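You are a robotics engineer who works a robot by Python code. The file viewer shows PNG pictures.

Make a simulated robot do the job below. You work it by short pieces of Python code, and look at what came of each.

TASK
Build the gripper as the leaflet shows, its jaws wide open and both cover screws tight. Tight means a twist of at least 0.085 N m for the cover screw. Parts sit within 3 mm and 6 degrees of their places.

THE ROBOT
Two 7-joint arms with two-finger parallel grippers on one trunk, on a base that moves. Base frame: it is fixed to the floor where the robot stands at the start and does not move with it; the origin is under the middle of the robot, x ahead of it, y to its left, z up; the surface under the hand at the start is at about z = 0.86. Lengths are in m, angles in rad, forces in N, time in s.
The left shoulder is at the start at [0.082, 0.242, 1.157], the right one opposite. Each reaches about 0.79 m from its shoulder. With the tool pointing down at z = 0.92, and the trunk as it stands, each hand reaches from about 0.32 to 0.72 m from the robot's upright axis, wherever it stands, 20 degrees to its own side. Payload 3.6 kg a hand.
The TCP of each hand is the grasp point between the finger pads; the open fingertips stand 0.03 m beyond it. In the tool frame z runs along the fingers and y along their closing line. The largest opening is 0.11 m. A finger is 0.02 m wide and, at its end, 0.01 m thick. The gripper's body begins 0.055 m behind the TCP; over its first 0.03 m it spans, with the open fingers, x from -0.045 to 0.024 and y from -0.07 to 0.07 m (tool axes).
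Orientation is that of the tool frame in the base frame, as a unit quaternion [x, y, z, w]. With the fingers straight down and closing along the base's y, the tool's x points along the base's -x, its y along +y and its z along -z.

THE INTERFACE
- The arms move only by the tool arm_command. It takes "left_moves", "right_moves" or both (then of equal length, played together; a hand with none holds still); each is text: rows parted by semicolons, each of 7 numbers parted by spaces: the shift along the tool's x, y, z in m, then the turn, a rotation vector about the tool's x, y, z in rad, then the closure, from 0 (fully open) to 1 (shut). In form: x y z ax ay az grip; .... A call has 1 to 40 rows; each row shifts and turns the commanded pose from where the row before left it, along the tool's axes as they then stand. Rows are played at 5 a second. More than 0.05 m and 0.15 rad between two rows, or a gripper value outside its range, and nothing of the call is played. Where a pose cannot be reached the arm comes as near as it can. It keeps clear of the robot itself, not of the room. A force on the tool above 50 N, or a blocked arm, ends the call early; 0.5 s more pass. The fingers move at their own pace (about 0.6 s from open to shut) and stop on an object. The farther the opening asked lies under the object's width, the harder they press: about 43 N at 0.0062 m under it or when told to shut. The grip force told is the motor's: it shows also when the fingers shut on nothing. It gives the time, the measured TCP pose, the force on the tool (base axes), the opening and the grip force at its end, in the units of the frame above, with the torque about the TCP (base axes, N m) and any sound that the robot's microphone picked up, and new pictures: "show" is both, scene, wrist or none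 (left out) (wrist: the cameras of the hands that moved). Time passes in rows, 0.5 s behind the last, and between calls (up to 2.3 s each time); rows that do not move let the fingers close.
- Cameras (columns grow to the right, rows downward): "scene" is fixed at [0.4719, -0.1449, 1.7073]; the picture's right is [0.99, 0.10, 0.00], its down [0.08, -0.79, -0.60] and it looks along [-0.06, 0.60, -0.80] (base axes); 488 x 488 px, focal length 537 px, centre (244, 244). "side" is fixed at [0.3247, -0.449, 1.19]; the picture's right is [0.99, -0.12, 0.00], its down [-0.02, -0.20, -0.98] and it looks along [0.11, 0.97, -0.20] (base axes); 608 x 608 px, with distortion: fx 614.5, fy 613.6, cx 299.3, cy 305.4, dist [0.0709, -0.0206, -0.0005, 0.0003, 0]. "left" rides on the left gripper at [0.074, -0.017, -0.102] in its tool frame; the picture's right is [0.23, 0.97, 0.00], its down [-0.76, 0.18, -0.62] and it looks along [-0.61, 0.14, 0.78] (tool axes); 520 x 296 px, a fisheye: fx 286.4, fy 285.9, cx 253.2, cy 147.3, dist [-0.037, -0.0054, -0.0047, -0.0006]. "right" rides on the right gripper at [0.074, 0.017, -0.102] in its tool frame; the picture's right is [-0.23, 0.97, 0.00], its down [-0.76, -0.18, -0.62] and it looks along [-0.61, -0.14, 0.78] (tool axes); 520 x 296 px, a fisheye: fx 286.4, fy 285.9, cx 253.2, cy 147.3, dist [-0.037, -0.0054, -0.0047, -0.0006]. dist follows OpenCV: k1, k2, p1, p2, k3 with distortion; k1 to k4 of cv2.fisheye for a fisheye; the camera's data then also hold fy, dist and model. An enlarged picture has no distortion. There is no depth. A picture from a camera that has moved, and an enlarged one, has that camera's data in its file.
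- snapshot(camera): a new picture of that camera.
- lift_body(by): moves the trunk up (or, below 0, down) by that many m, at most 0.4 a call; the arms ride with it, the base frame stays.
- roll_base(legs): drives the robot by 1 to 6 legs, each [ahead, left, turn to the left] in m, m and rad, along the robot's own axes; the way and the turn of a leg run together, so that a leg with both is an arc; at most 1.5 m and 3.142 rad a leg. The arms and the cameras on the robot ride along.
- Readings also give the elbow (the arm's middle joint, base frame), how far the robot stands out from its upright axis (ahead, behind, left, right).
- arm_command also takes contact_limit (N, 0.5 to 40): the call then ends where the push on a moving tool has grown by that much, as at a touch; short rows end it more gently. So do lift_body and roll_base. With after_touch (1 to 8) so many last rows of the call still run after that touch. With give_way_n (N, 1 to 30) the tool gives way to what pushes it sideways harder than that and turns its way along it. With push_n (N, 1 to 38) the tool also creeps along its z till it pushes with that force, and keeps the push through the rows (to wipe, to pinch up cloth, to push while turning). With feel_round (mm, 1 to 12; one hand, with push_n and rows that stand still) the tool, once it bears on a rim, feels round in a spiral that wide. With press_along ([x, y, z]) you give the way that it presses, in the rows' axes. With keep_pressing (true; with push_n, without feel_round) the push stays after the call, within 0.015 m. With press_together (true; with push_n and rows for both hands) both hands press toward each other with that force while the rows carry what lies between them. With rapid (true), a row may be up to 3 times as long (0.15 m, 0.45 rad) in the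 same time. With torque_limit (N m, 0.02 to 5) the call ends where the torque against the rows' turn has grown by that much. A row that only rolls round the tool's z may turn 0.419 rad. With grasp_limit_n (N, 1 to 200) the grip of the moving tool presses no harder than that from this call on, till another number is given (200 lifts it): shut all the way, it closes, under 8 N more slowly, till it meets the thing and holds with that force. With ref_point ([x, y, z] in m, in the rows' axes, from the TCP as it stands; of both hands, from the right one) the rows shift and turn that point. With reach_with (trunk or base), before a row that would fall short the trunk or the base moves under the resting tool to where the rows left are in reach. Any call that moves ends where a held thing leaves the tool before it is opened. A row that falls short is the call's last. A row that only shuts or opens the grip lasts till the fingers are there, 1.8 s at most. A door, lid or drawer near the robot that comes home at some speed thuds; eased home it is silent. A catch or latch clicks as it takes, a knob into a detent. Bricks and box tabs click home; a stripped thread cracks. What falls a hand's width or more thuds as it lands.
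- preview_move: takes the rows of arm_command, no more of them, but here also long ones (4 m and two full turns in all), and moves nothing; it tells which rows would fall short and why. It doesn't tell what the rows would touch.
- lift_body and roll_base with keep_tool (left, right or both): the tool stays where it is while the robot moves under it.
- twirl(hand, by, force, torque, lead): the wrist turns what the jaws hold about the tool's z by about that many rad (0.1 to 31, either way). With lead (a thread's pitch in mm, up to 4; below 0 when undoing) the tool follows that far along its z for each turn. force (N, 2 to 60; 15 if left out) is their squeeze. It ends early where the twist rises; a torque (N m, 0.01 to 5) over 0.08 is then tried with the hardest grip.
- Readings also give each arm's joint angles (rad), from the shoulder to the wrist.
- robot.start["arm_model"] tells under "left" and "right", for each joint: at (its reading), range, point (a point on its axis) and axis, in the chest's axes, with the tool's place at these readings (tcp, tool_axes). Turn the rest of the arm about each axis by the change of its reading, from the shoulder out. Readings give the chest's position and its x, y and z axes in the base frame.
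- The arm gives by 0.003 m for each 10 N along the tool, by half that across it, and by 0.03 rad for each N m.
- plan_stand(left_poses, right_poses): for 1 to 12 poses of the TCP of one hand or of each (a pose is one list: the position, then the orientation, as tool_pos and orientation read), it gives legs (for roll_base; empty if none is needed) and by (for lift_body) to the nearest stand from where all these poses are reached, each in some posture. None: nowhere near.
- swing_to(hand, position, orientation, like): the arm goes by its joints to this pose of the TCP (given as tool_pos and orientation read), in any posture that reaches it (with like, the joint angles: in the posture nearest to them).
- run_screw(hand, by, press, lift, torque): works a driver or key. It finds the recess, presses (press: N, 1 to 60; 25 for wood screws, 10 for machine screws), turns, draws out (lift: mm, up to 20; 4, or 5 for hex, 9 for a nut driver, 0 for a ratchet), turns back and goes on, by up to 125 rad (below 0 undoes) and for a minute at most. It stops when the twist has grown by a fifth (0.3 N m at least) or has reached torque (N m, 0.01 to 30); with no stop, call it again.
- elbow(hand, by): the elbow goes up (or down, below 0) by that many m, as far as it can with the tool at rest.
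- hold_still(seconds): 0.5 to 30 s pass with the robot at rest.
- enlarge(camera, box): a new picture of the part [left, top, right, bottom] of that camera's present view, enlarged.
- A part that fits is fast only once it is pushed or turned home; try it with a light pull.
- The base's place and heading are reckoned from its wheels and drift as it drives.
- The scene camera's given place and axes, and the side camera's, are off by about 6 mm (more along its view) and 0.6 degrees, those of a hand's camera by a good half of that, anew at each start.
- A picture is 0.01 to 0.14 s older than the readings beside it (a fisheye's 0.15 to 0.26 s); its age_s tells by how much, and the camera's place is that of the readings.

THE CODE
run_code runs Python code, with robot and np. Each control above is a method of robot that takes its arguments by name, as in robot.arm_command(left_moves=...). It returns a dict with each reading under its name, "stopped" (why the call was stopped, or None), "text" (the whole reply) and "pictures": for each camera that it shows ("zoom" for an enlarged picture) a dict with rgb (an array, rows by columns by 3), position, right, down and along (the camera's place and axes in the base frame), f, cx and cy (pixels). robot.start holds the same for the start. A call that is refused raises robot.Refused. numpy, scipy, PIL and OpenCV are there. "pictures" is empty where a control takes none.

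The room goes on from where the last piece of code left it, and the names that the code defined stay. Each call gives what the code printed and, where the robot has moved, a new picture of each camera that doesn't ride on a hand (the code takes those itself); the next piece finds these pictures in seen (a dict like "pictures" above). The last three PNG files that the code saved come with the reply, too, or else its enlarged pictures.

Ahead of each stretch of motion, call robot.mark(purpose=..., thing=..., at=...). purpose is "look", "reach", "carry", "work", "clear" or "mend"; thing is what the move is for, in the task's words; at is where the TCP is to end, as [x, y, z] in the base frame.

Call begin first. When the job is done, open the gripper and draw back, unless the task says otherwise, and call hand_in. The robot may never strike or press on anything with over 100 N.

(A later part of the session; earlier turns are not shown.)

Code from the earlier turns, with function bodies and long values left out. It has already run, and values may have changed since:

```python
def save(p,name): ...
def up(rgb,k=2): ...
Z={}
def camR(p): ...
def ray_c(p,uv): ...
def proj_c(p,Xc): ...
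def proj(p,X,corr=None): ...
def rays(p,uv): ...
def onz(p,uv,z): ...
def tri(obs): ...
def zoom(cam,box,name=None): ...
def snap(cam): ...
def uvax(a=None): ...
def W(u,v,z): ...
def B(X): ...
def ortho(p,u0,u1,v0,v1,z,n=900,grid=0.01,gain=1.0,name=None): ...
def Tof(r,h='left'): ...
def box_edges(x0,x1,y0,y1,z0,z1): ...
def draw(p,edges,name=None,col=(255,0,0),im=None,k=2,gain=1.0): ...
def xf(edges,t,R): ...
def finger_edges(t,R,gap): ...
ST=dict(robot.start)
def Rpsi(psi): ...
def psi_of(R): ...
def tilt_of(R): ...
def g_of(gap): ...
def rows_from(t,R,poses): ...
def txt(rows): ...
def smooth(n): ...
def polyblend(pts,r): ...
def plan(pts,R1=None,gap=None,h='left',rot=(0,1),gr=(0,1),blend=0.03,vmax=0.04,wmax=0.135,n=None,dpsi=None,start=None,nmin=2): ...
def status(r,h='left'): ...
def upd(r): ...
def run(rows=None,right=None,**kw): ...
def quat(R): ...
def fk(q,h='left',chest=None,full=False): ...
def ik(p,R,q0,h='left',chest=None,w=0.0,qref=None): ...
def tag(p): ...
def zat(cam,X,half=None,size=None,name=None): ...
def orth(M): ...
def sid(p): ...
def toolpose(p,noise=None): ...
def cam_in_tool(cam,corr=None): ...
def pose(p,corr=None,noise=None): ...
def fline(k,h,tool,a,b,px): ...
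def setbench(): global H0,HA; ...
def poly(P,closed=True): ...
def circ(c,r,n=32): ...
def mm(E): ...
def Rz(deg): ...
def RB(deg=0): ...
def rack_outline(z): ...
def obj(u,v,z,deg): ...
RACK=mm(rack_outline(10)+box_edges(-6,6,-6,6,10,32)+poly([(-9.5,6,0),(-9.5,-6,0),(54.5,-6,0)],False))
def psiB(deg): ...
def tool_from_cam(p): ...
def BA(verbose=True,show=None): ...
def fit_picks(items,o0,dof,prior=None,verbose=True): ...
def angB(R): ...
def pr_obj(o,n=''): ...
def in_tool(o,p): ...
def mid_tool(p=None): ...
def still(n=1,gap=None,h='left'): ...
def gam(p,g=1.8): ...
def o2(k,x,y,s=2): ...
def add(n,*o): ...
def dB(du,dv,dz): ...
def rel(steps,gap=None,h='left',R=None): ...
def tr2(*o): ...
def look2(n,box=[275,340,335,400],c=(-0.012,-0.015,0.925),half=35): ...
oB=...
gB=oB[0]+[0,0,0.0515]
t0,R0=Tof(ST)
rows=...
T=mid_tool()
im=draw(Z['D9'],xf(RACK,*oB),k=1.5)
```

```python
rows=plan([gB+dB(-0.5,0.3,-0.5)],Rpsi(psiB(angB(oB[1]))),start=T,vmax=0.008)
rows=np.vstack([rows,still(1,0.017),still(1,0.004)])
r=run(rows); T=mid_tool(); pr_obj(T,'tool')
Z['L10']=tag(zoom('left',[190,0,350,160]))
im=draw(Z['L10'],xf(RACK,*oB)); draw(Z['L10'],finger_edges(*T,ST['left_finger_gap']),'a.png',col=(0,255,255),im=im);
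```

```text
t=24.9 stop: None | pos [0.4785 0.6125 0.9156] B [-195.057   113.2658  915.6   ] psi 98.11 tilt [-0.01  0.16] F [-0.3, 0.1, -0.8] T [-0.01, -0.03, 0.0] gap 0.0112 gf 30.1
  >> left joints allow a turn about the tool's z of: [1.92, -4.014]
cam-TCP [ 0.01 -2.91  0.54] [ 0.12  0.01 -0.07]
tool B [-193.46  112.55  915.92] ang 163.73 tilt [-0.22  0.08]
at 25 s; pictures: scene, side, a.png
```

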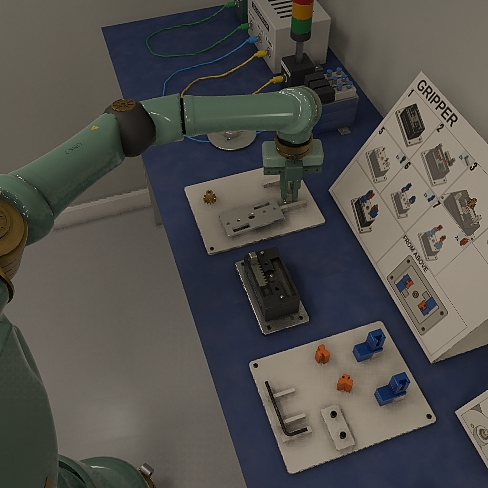

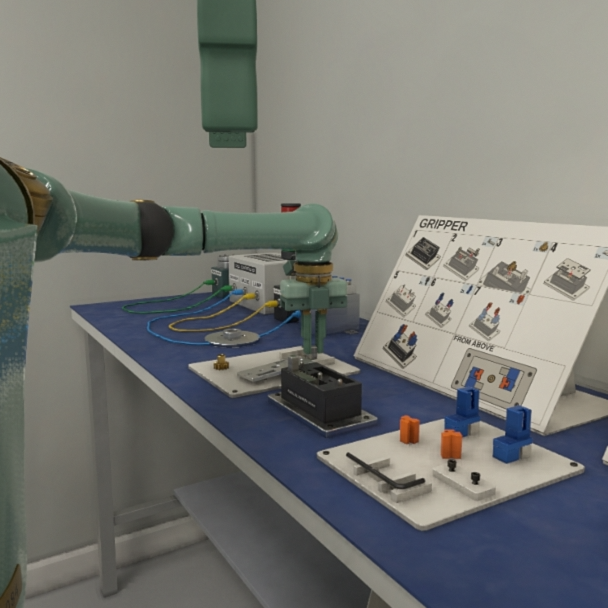

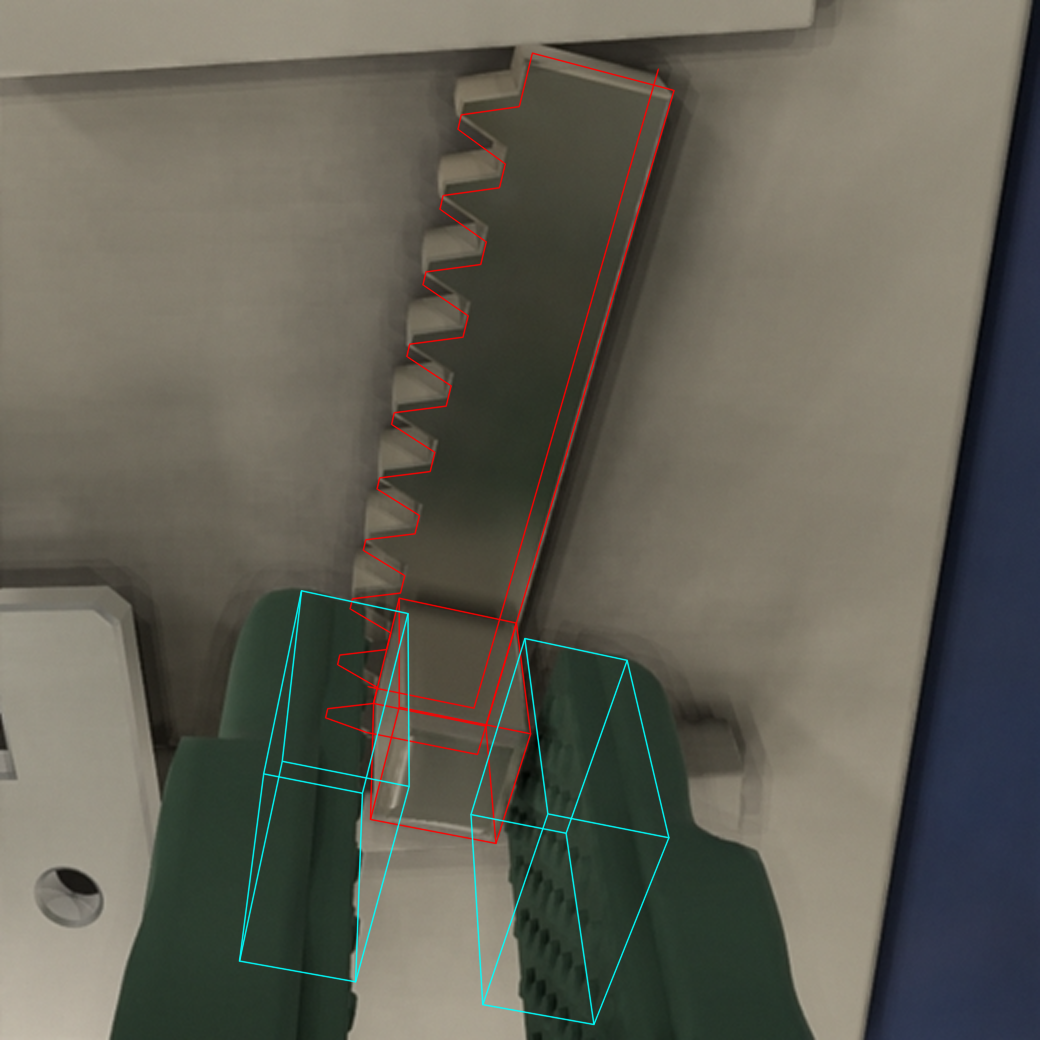

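```python
tgt=W(0.0365,0.0205,0.9705)
robot.mark(purpose='carry',thing='second rack',at=list(W(0.040,0.0205,0.9555)))
t0,R0=T
rows=plan([t0+[0,0,0.078],tgt+[0,0,0.024],tgt],Rpsi(psiB(180)),start=T,rot=(0.2,0.8),blend=[0.05,0.016],vmax=0.036)
print(len(rows),robot.preview_move(left_moves=txt(rows))['text'])
r=run(rows); T=mid_tool(); pr_obj(T,'tool'); print(ST['left_joint angles'])
Z['L11']=tag(zoom('left',[170,0,340,170])); save(up(gam(Z['L11'],1.5)),'a.png')
look2('11',box=[300,342,365,407],c=(0.015,0.012,0.925),half=35)
```

```text
13 every row is in reach
t=27.9 stop: None | pos [0.49   0.3657 0.9726] B [ 34.5467  22.0265 972.6   ] psi 114.75 tilt [ 0.13 -0.22] F [-0.3, 0.3, 0.2] T [0.0, 0.01, -0.02] gap 0.0112 gf 30.4
  >> left joints allow a turn about the tool's z of: [3.665, -2.967]
cam-TCP [ 0.43 -0.96 -0.27] [-0.03 -0.19  0.02]
tool B [ 35.18  22.03 972.44] ang 180.42 tilt [0.32 0.13]
[1.541, 1.124, -1.286, 1.77, 2.204, -2.07, 0.188]
at 28 s; pictures: scene, side, a.png, b.png, c.png
```

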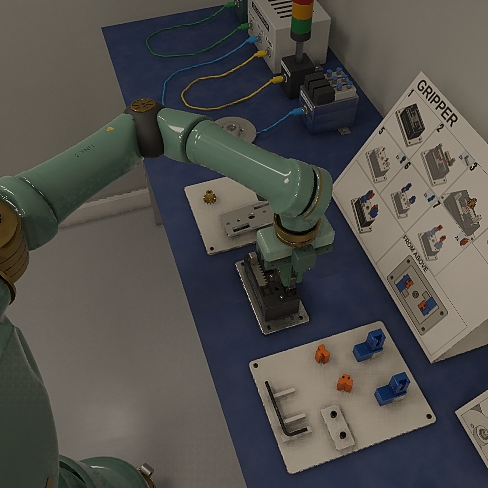

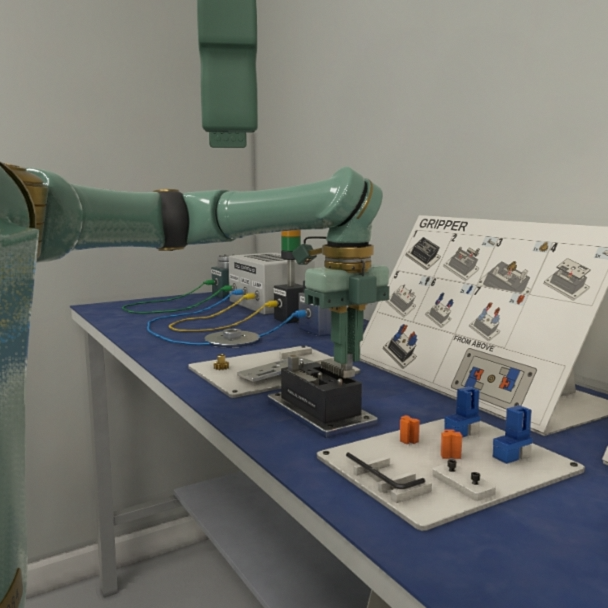

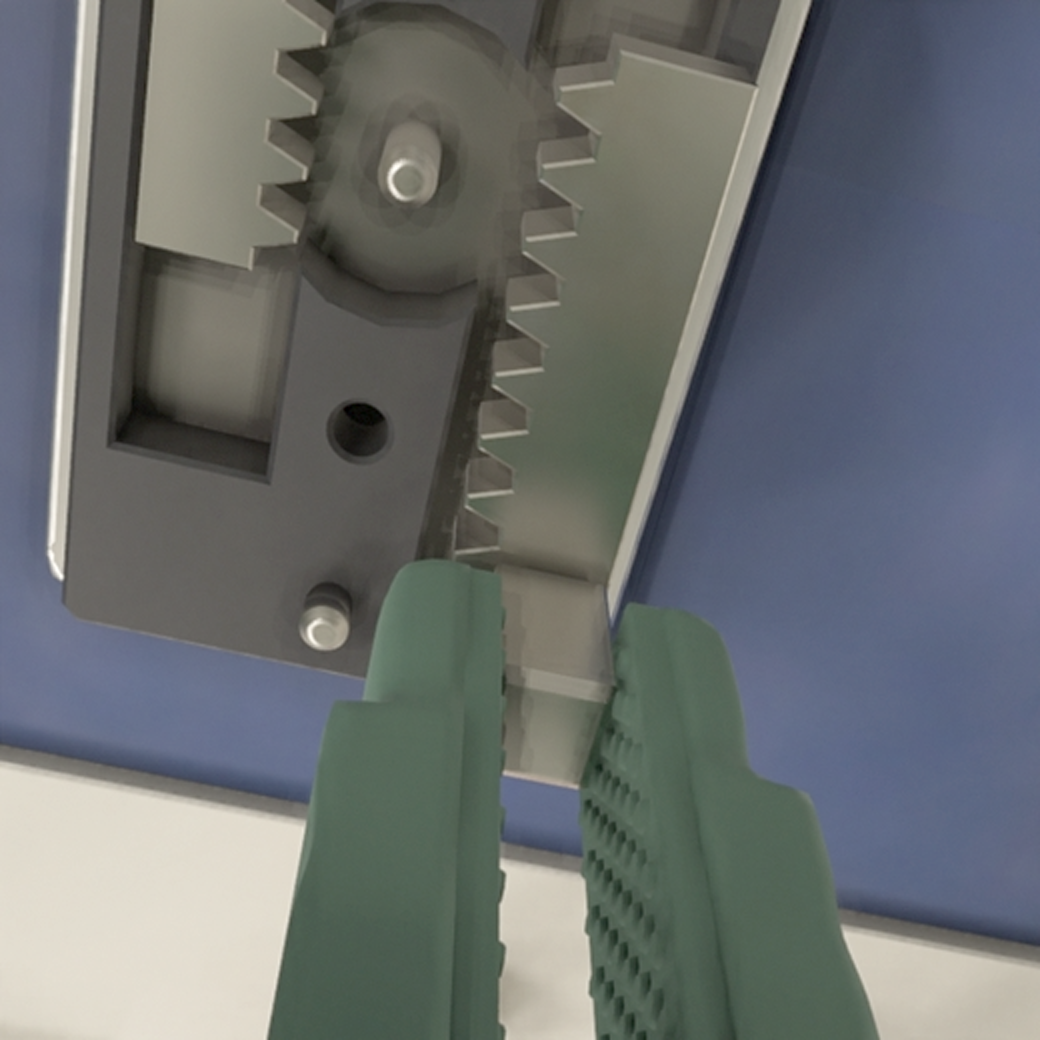

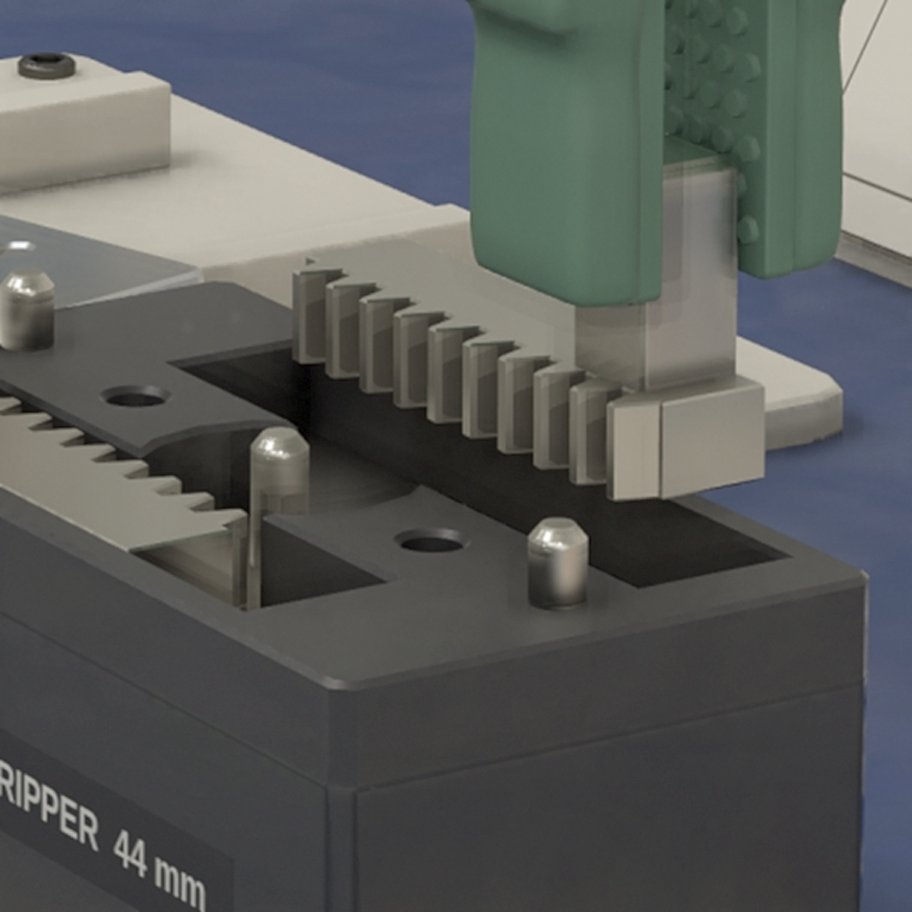

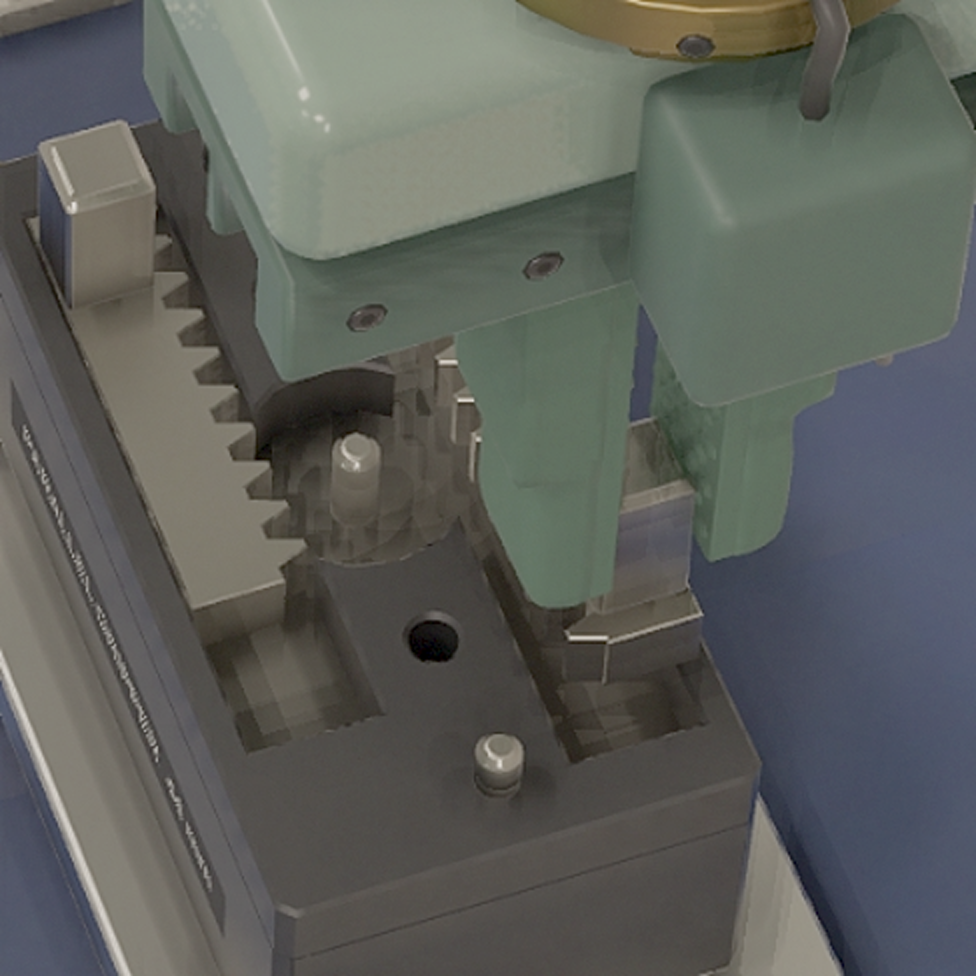

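```python
add('axle',o2('L11',408,181),o2('S11',357,447),o2('D11',279,431,1.5)); add('holeR',o2('L11',360,431),o2('S11',433,636),o2('D11',432,540,1.5)); add('dowelR',o2('L11',323,631),o2('S11',500,748),o2('D11',558,522,1.5))
add('chF_RB',o2('L11',271,486),o2('D11',390,580,1.5)); add('chF_RF',o2('L11',107,448),o2('S11',245,754),o2('D11',240,611,1.5))
add('rA_fbt',o2('L11',135,241),o2('S11',190,609),o2('D11',130,550,1.5))
add('chB_RB',o2('S11',712,724),o2('D11',797,556,1.5)); add('chB_RF',o2('S11',568,765),o2('D11',637,589,1.5))
PT=BA(); setbench()
for n in PT:
    if n[:2] in('ch','rA','do','ho','ax'): print(n,(B(PT[n])*1e3).round(2))
print('nbt',tr2(o2('D11',764,385,1.5),o2('S11',703,617)),'nbb',tr2(o2('D11',764,477,1.5),o2('S11',699,658)))
print('nrt',tr2(o2('D11',661,401,1.5),o2('S11',607,640)),'nrb',tr2(o2('D11',661,497,1.5),o2('S11',604,681)))
X,e=tr2(o2('L11',559,91),o2('D11',296,270,1.5)); print('tooth',X,e)
for q in [(756,89),(621,51),(610,600)]: print(B(onz(Z['L11'],o2('',*q)[1:],X[2]/1000))*1e3)
```

```text
scene [-4.13  4.78  0.7 ] [ 0.65 -0.3   0.56] sd [2.1  2.09 2.24] [0.12 0.13 0.15]
side [ 2.5   0.43 -0.82] [0.02 0.06 0.33] sd [1.25 1.5  2.36] [0.09 0.08 0.14]
left [-0.37 -3.56 -4.31] [0.21 0.07 0.1 ] sd [0.38 0.38 0.44] [0.13 0.12 0.09]
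right [ 2.57 -2.12  1.17] [ 0.35 -0.2  -0.19] sd [2.24 2.31 1.78] [0.27 0.25 0.2 ]
L_cov true-TCP [ 0.34 -0.74 -0.6 ] [-0.08  0.01  0.08]  true-cam [ 0.5   0.09 -0.05] [-0.11  0.05 -0.02]
L1_b true-TCP [-0.65 -0.34 -0.72] [ 0.   -0.01 -0.05]  true-cam [-0.48  0.07 -0.91] [0.06 0.   0.04]
L2_f true-TCP [ 1.4   1.19 -0.76] [ 0.02 -0.05 -0.04]  true-cam [-0.71  0.5  -2.  ] [0.04 0.12 0.06]
L5a true-TCP [-0.31  0.54  2.26] [-0.02 -0.11  0.03]  true-cam [-0.34  0.71  2.13] [ 0.08  0.03 -0.06]
L11 true-TCP [ 0.82 -1.43  3.02] [-0.03 -0.09  0.01]  true-cam [ 0.38 -0.47  3.29] [-0.    0.1  -0.01]
R_t true-TCP [-0.42  0.3  -1.23] [0.06 0.07 0.  ]  true-cam [-0.16 -0.43 -0.22] [-0.03 -0.02  0.01]
dg 0.0011191789131644039
  big chF_RB D11 [ 7.4 -0.5]
  big chF_RB D5a [-3.8  0.5]
  big slotA_fo D_cov [ 2.8 -0.4]
  big slotB_no D_cov [-2.5  0.7]
  big dowelR L11 [0.9 3. ]
  big chB_LB S5 [-0.9 -2.5]
  big finger D2f [-2.1]
[0.4555 0.3884] 24.35435442712898
dowelL [-49.94   0.02 923.07]
dowelR [ 49.96  -0.09 923.39]
axle [  0.31  -0.11 919.3 ]
holeL [-28.02   0.1  915.46]
holeR [ 27.99  -0.03 915.38]
chF_LF [-50.92 -27.63 915.37]
chF_LB [-51.01  -8.79 914.93]
chF_RB [ 36.61  -9.47 915.48]
chB_LB [-36.21  27.74 915.26]
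chB_LF [-36.29   9.5  914.6 ]
chF_RF [ 36.34 -28.04 915.5 ]
rA_fbt [ 13.71 -26.74 915.03]
chB_RB [ 50.97  28.17 915.26]
chB_RF [ 50.55   9.09 915.13]
nbt (array([ 45.4 ,  27.98, 931.52]), array([0., 0.])) nbb (array([ 45.22,  28.23, 921.87]), array([0.01, 0.01]))
nrt (array([ 44.92,  15.63, 931.82]), array([0.1, 0.1])) nrb (array([ 44.52,  16.03, 921.72]), array([0.12, 0.12]))
tooth [-13.06  11.08 931.4 ] [0.44 0.44]
[-17.0427  28.3744 931.4   ]
[-17.1063  15.9321 931.4   ]
[ 33.8275  29.4464 931.4   ]
at 28 s; pictures: none, as the robot has not moved
```

```python
HT=0.9154
r=run(rel([(0.5,-1.0,-2),(0.5,-0.5,-2.5)]+[(0,0,-2.5)]*5+[(0,0,-1)]),contact_limit=7)
look2('12',box=[300,342,365,407],c=(0.015,0.012,0.925),half=35)
```

```text
t=29.7 stop: None | pos [0.4895 0.3625 0.9569] B [ 37.6632  20.3221 956.9   ] psi 114.49 tilt [0.32 0.07] F [1.4, -0.9, 6.3] T [0.17, 0.09, -0.05] gap 0.0112 gf 30.0
  >> left joints allow a turn about the tool's z of: [3.665, -2.967]
at 30 s; pictures: scene, side, b.png, c.png
```

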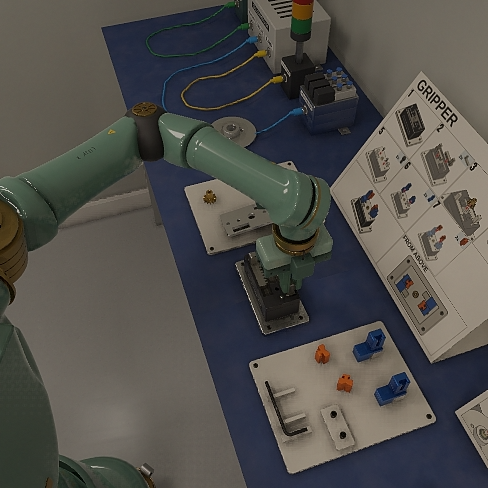

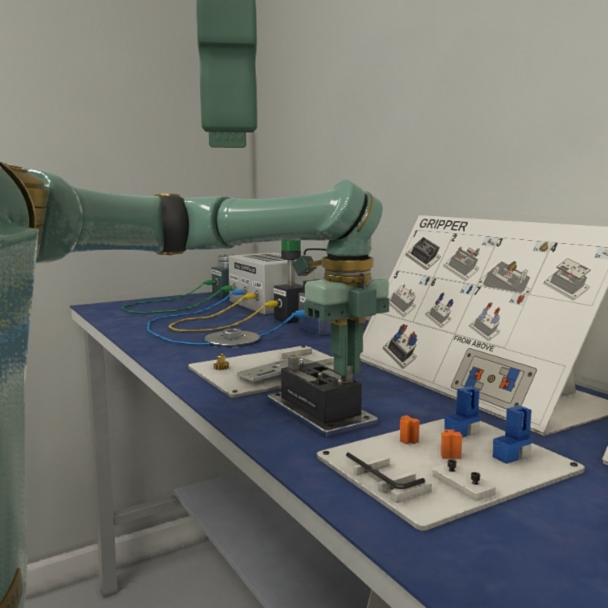

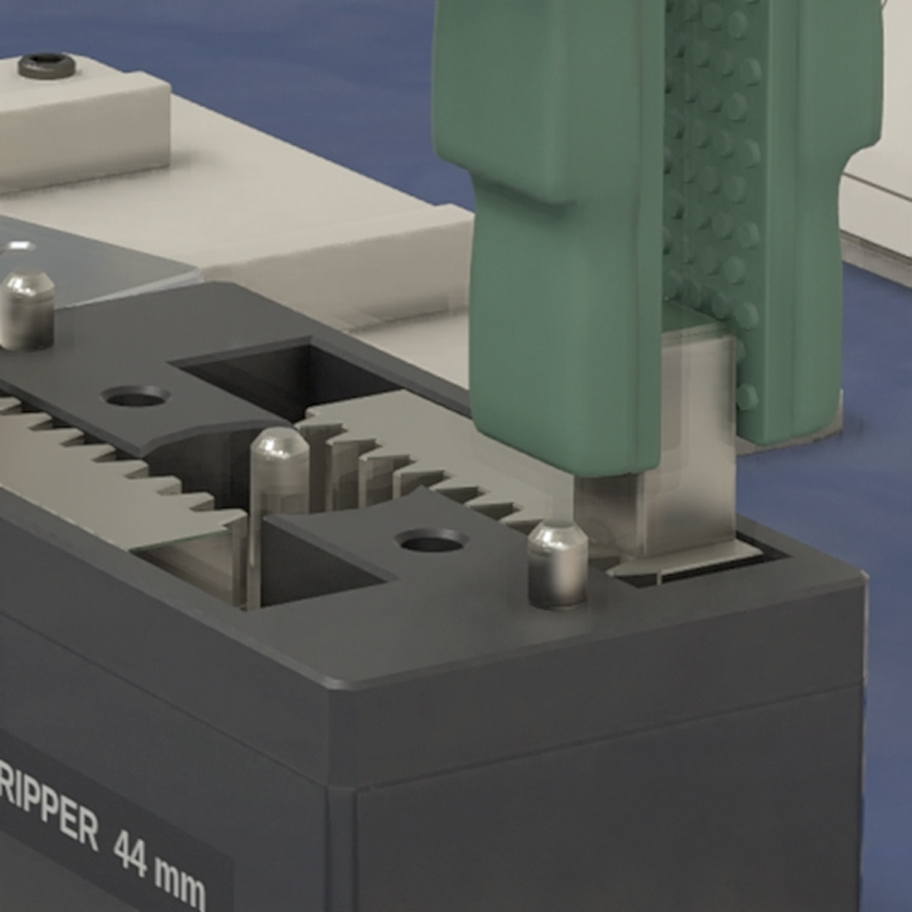

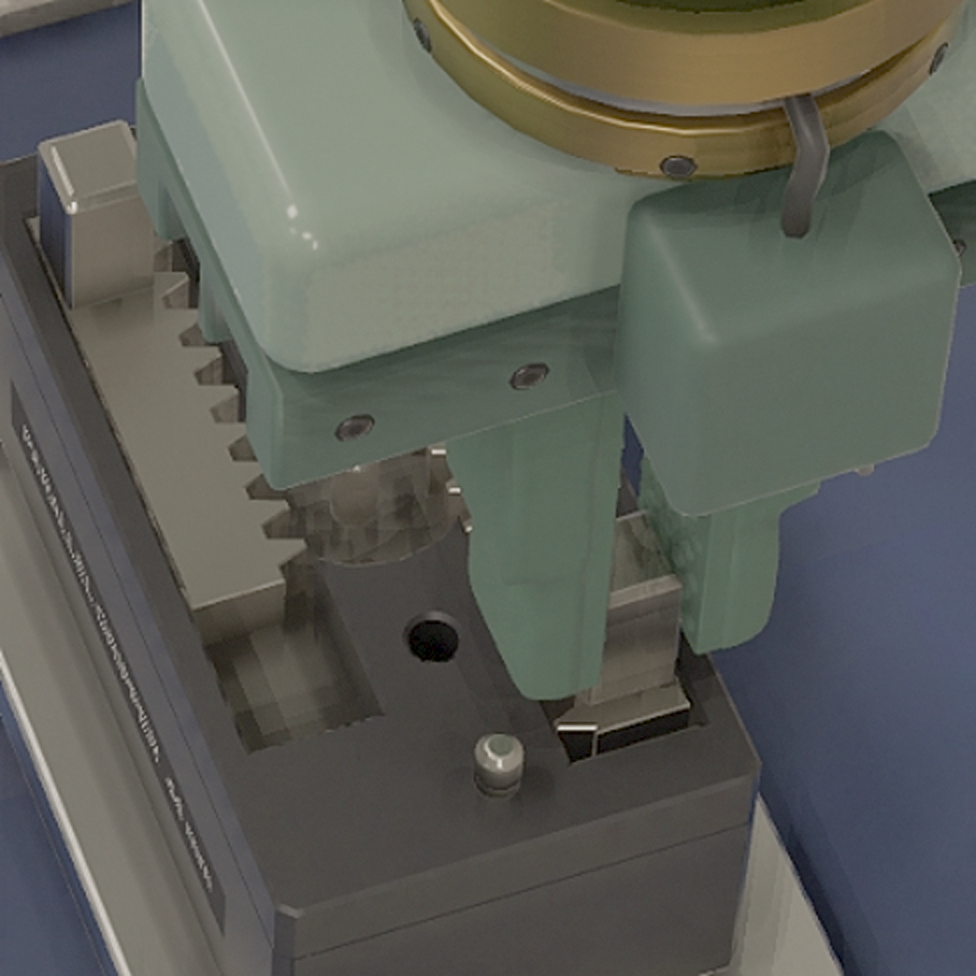

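```python
r=run(rel([(1,0,1.4)]+[(1,0,0)]*3),contact_limit=7)
Z['L13']=tag(zoom('left',[170,0,340,170])); T=mid_tool()
Z['D13']=zoom('side',[300,342,365,407]); Z['S13']=zat('scene',W(0.015,0.012,0.925),half=35)
ortho(Z['L11'],-0.02,0.03,-0.03,0.01,0.915,n=1000,grid=0.005,gain=1.5,name='a.png')
print(B(PT['pinion'])*1e3)
c=B(PT['pinion'])
a=ortho(Z['L2_p'],c[0]-0.018,c[0]+0.018,c[1]-0.018,c[1]+0.018,0.875,n=540,grid=0.005)
b=ortho(Z['L0_pin'],c[0]-0.018,c[0]+0.018,c[1]-0.018,c[1]+0.018,0.875,n=540,grid=0.005)
Z['S_pin']=zat('scene',PT['pinion']-[0,0,0.012],half=18)
d=ortho(Z['S_pin'],c[0]-0.018,c[0]+0.018,c[1]-0.018,c[1]+0.018,0.875,n=540,grid=0.005,gain=1.5)
save(np.hstack([a[:538,:538],b[:538,:538],d[:538,:538]]),'b.png')
save(np.hstack([up(gam(Z['D13'],1.4),1.25)[:732],up(gam(Z['S13']),1.5)]),'c.png')
```

```text
t=30.8 stop: None | pos [0.4907 0.3593 0.9568] B [ 41.0733  20.0957 956.8   ] psi 114.65 tilt [0.16 0.03] F [-1.4, 2.8, 2.5] T [0.1, 0.02, -0.01] gap 0.0112 gf 29.5
  >> left joints allow a turn about the tool's z of: [3.665, -2.967]
cam-TCP [ 0.28 -0.77 -0.74] [ 0.06 -0.04  0.09]
[-256.379   -41.5244  889.3408]
at 31 s; pictures: scene, side, a.png, b.png, c.png
```

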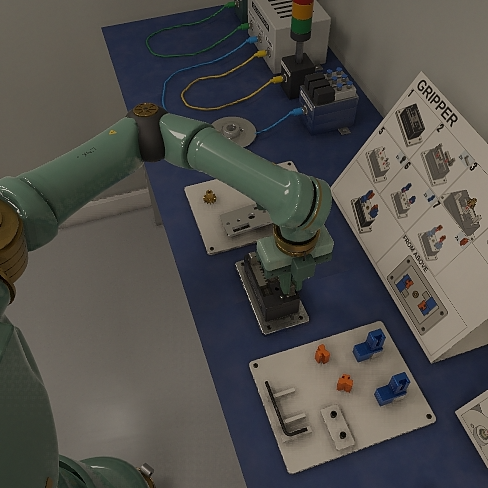

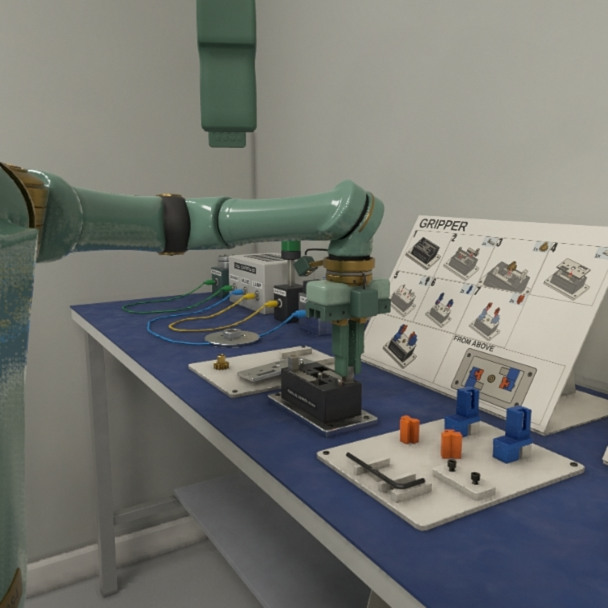

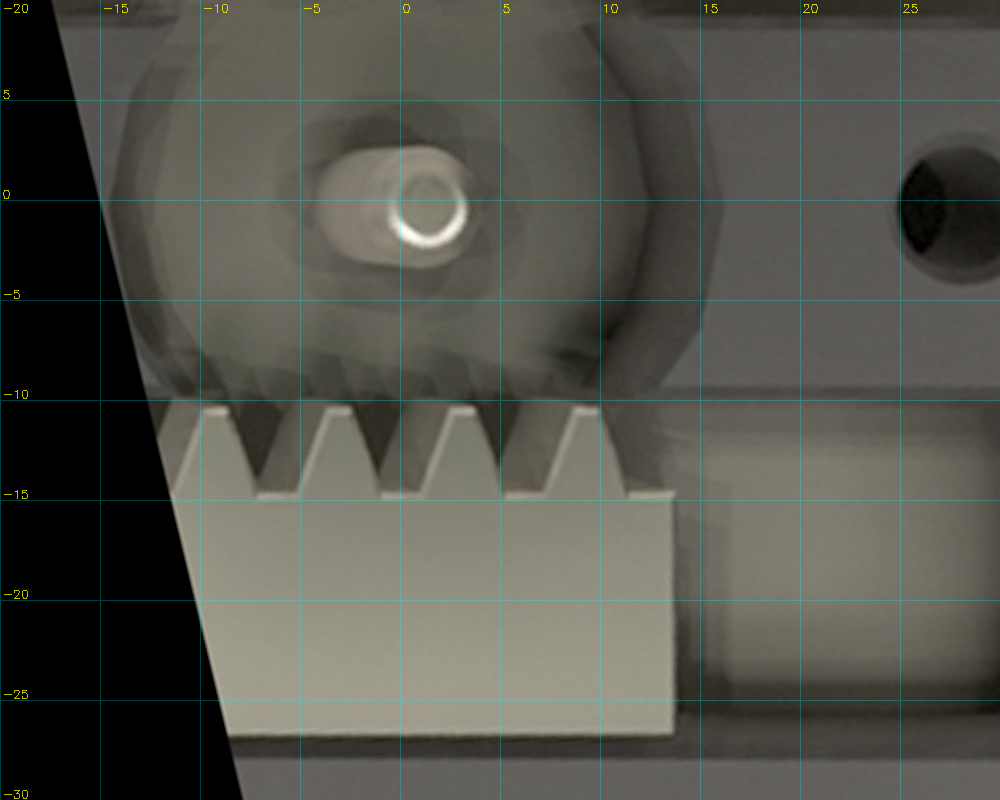

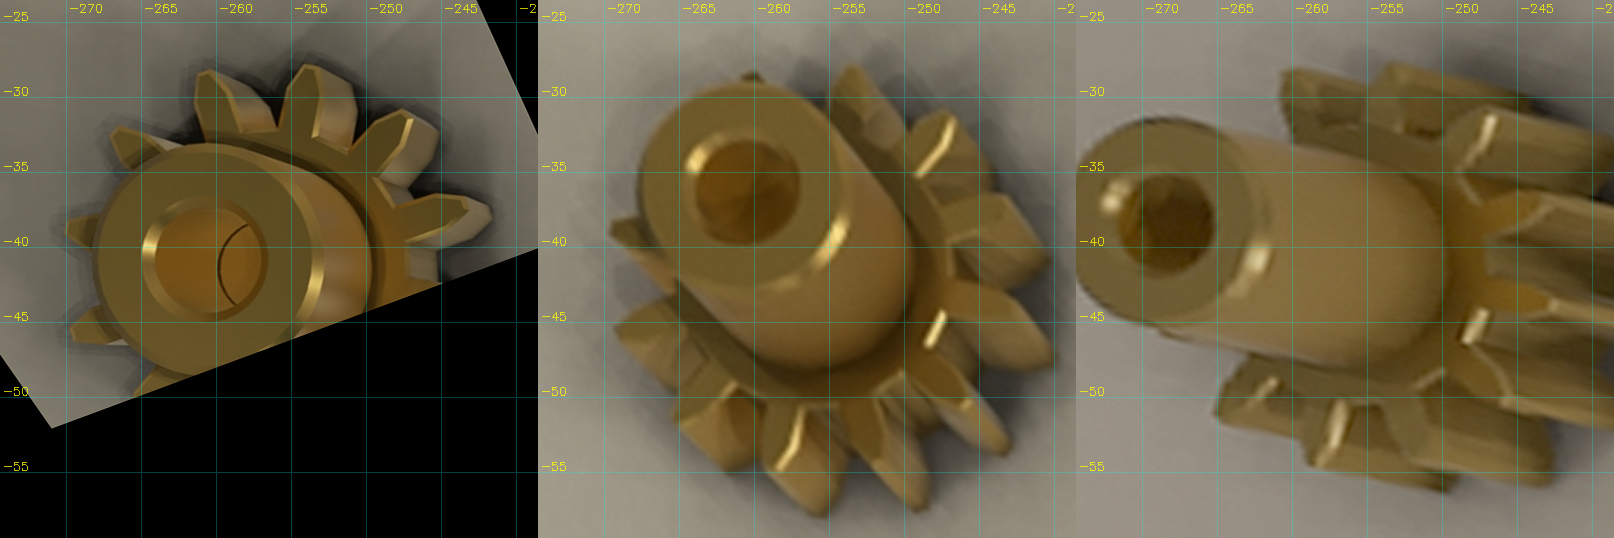

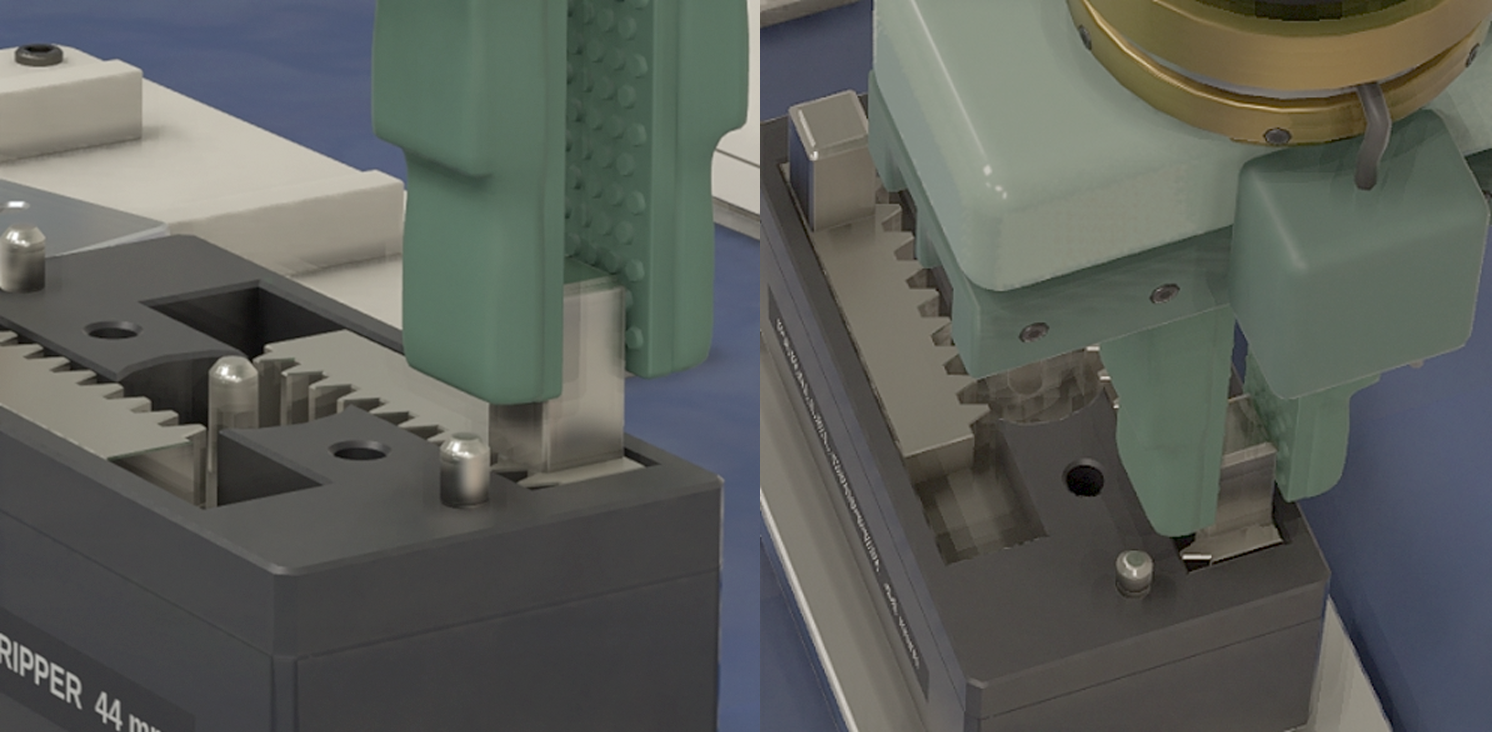

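```python
robot.mark(purpose='clear',thing='second rack',at=list(Tof(ST)[0]+[0,0,0.03]))
r=run(rel([(-0.4,0,0,0,0.018),(0,0,0,0,0.026)]))
gP=np.r_[PT['pinion'][:2],0.909]
robot.mark(purpose='reach',thing='pinion',at=list(gP))
t0,R0=Tof(ST)
rows=plan([t0+[0,0,0.036],gP+[0,0,0.075],gP+[0,0,0.018]],Rpsi(psiB(198.4)),gap=0.028,rot=(0.2,0.9),gr=(0.3,0.5),blend=[0.018,0.05],vmax=0.04)
print(len(rows),robot.preview_move(left_moves=txt(rows))['text'])
r=run(rows); T=mid_tool(); pr_obj(T,'tool')
def pin_model():
    P=[]
    for k in range(12):
        for (rr,hw) in [(9.5,1.45),(12,1.35),(13.8,0.5),(13.8,-0.5),(12,-1.35),(9.5,-1.45)]:
            P.append(Rz(30*k)@np.array([rr,-hw,10]))
    return mm(poly(P)+circ((0,0,24),6.5)+circ((0,0,24),3.4))
PIN=pin_model(); oP=(np.r_[PT['pinion'][:2],PT['pinion'][2]-0.024],RB(18.4))
Z['L14']=tag(zoom('left',[200,35,330,165]))
im=draw(Z['L14'],xf(PIN,*oP)); draw(Z['L14'],finger_edges(*T,ST['left_finger_gap']),'a.png',col=(0,255,255),im=im)
Z['D14']=zat('side',gP-[0,0,0.02],half=30)
im=draw(Z['D14'],xf(PIN,*oP),k=1.5); draw(Z['D14'],finger_edges(*T,ST['left_finger_gap']),'b.png',col=(0,255,255),im=im,k=1.5)
Z['S14']=zat('scene',W(0,0,0.92),half=40); ortho(Z['S14'],-0.06,0.06,-0.035,0.035,0.915,n=1200,grid=0.005,gain=1.8,name='c.png');
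```

```text
t=32.0 stop: None | pos [0.4907 0.3601 0.9552] B [ 40.3445  20.4256 955.2   ] psi 114.65 tilt [0. 0.] F [0.0, -0.5, -0.7] T [0.0, 0.03, 0.01] gap 0.0262 gf 0.1
  >> left joints allow a turn about the tool's z of: [3.665, -2.967]
14 every row is in reach
t=35.2 stop: None | pos [0.3115 0.605  0.9248] B [-256.6607  -41.8362  924.8   ] psi 132.71 tilt [0. 0.] F [-0.7, -0.1, -0.1] T [0.01, 0.0, 0.0] gap 0.0278 gf 0.1
  >> left joints allow a turn about the tool's z of: [2.618, -3.491]
cam-TCP [ 1.35 -0.47 -0.34] [ 0.04 -0.08 -0.03]
tool B [-256.07  -41.21  924.6 ] ang 198.34 tilt [0.   0.05]
at 35 s; pictures: scene, side, a.png, b.png, c.png
```

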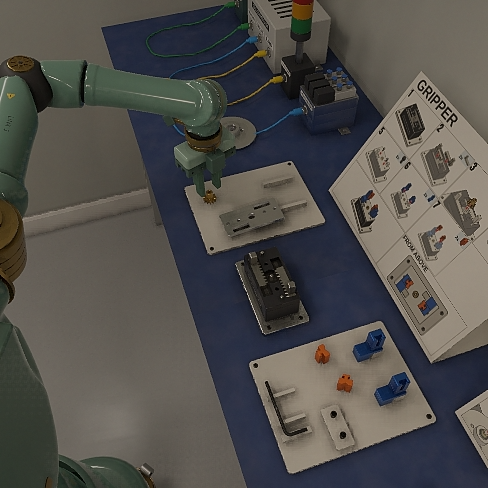

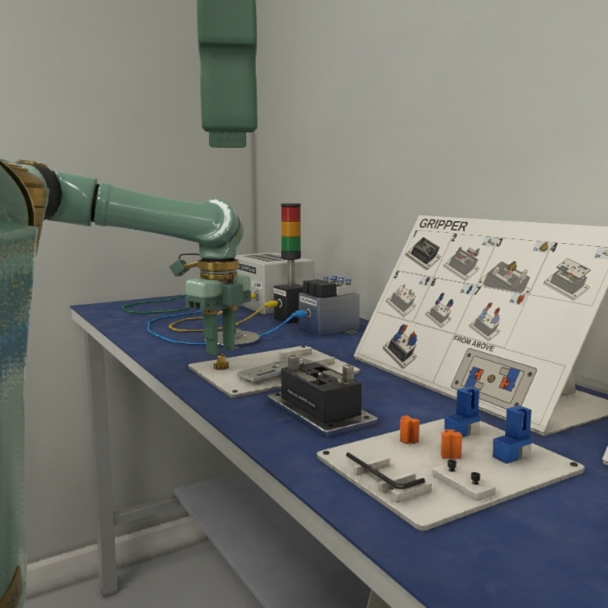

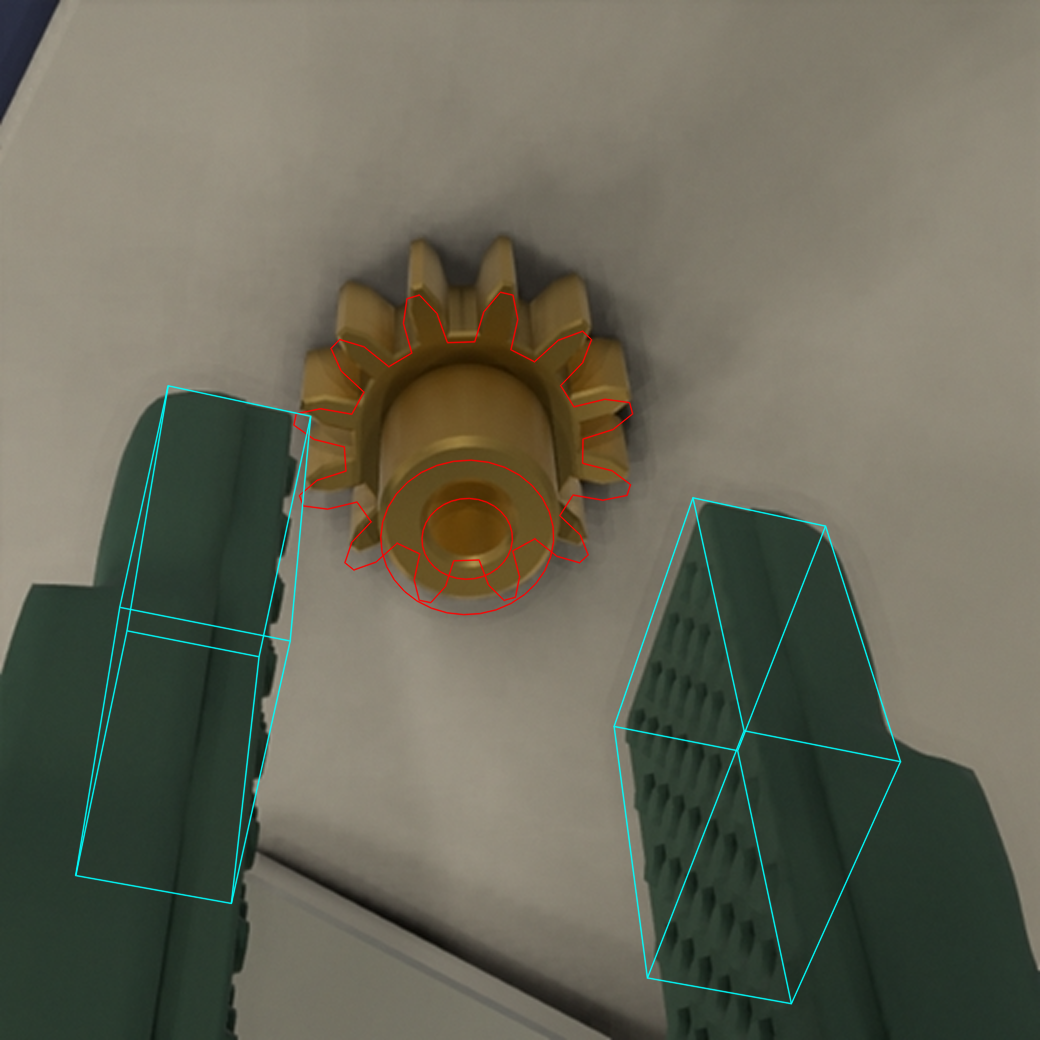

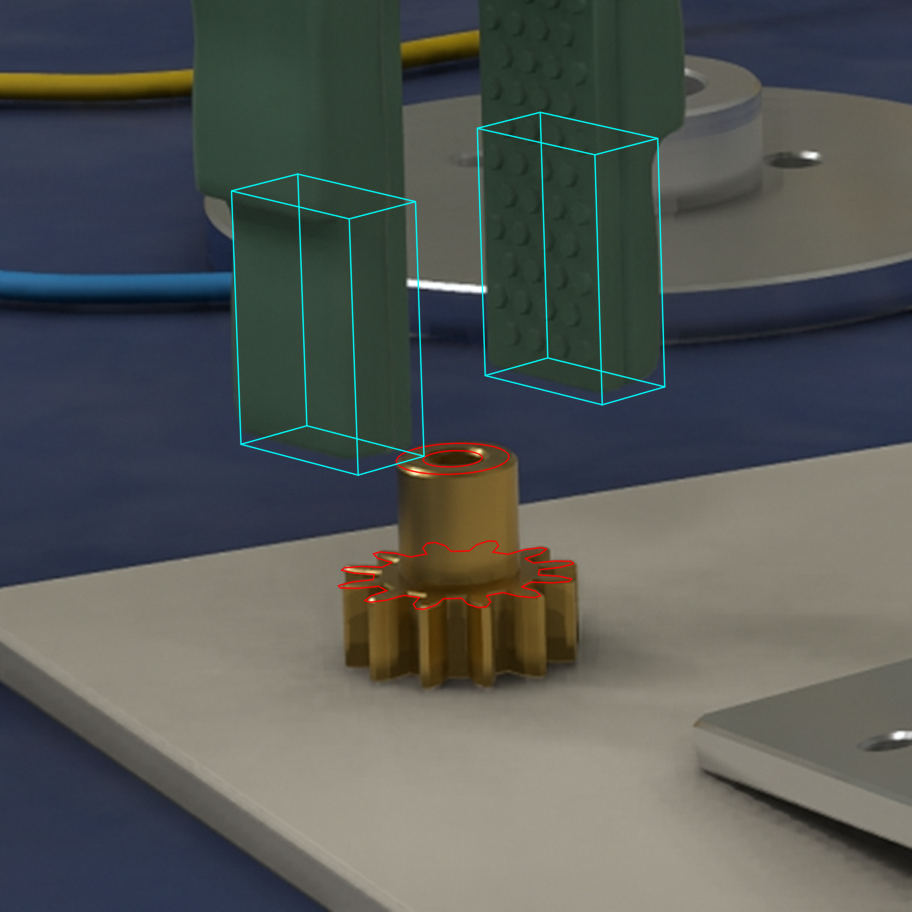

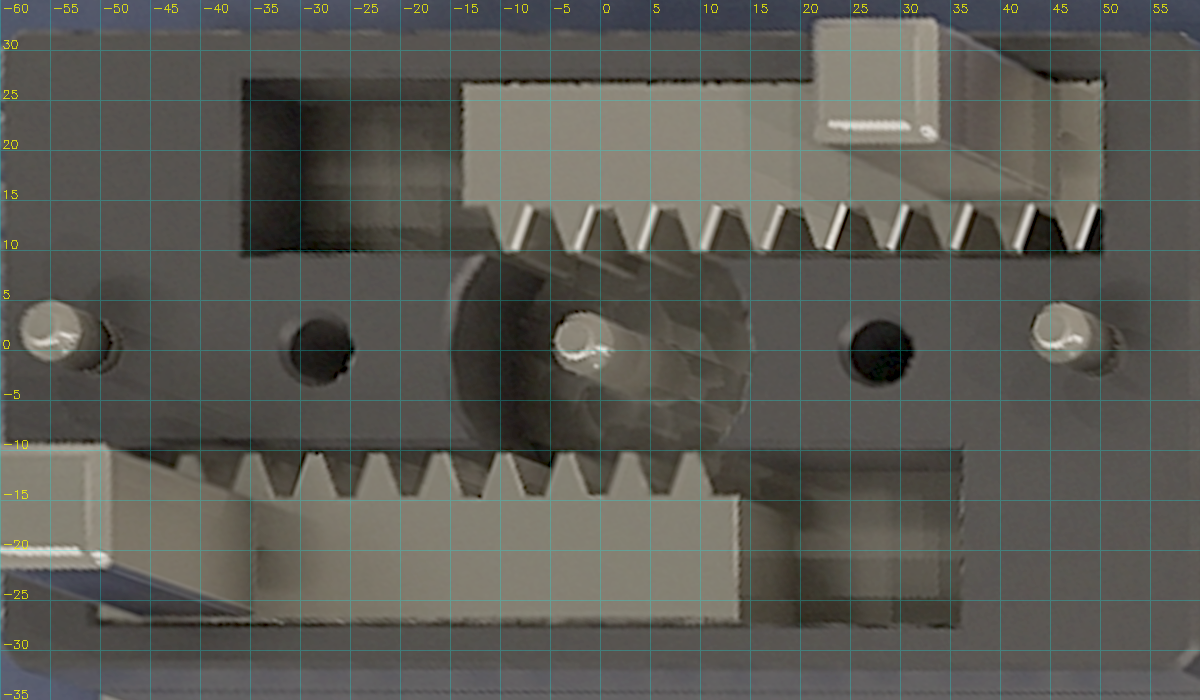

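```python
rows=plan([T[0]+dB(-0.2,0,-17)],Rpsi(psiB(198.4)),start=T,vmax=0.008)
rows=np.vstack([rows,still(1,0.018),still(1,0.005)])
r=run(rows); T=mid_tool(); pr_obj(T,'tool')
Z['D15']=zat('side',gP-[0,0,0.02],half=30); save(up(Z['D15']['rgb'],1.5),'b.png')
```

```text
t=36.8 stop: None | pos [0.3116 0.605  0.9087] B [-256.6195  -41.7451  908.7   ] psi 132.71 tilt [0. 0.] F [-0.6, 0.3, 1.0] T [0.02, -0.03, 0.02] gap 0.0128 gf 36.1
  >> left joints allow a turn about the tool's z of: [2.618, -3.491]
cam-TCP [ 1.46 -0.69  0.96] [-0.04 -0.03 -0.02]
tool B [-255.88  -41.12  909.28] ang 198.35 tilt [0.03 0.01]
at 37 s; pictures: scene, side, b.png
```

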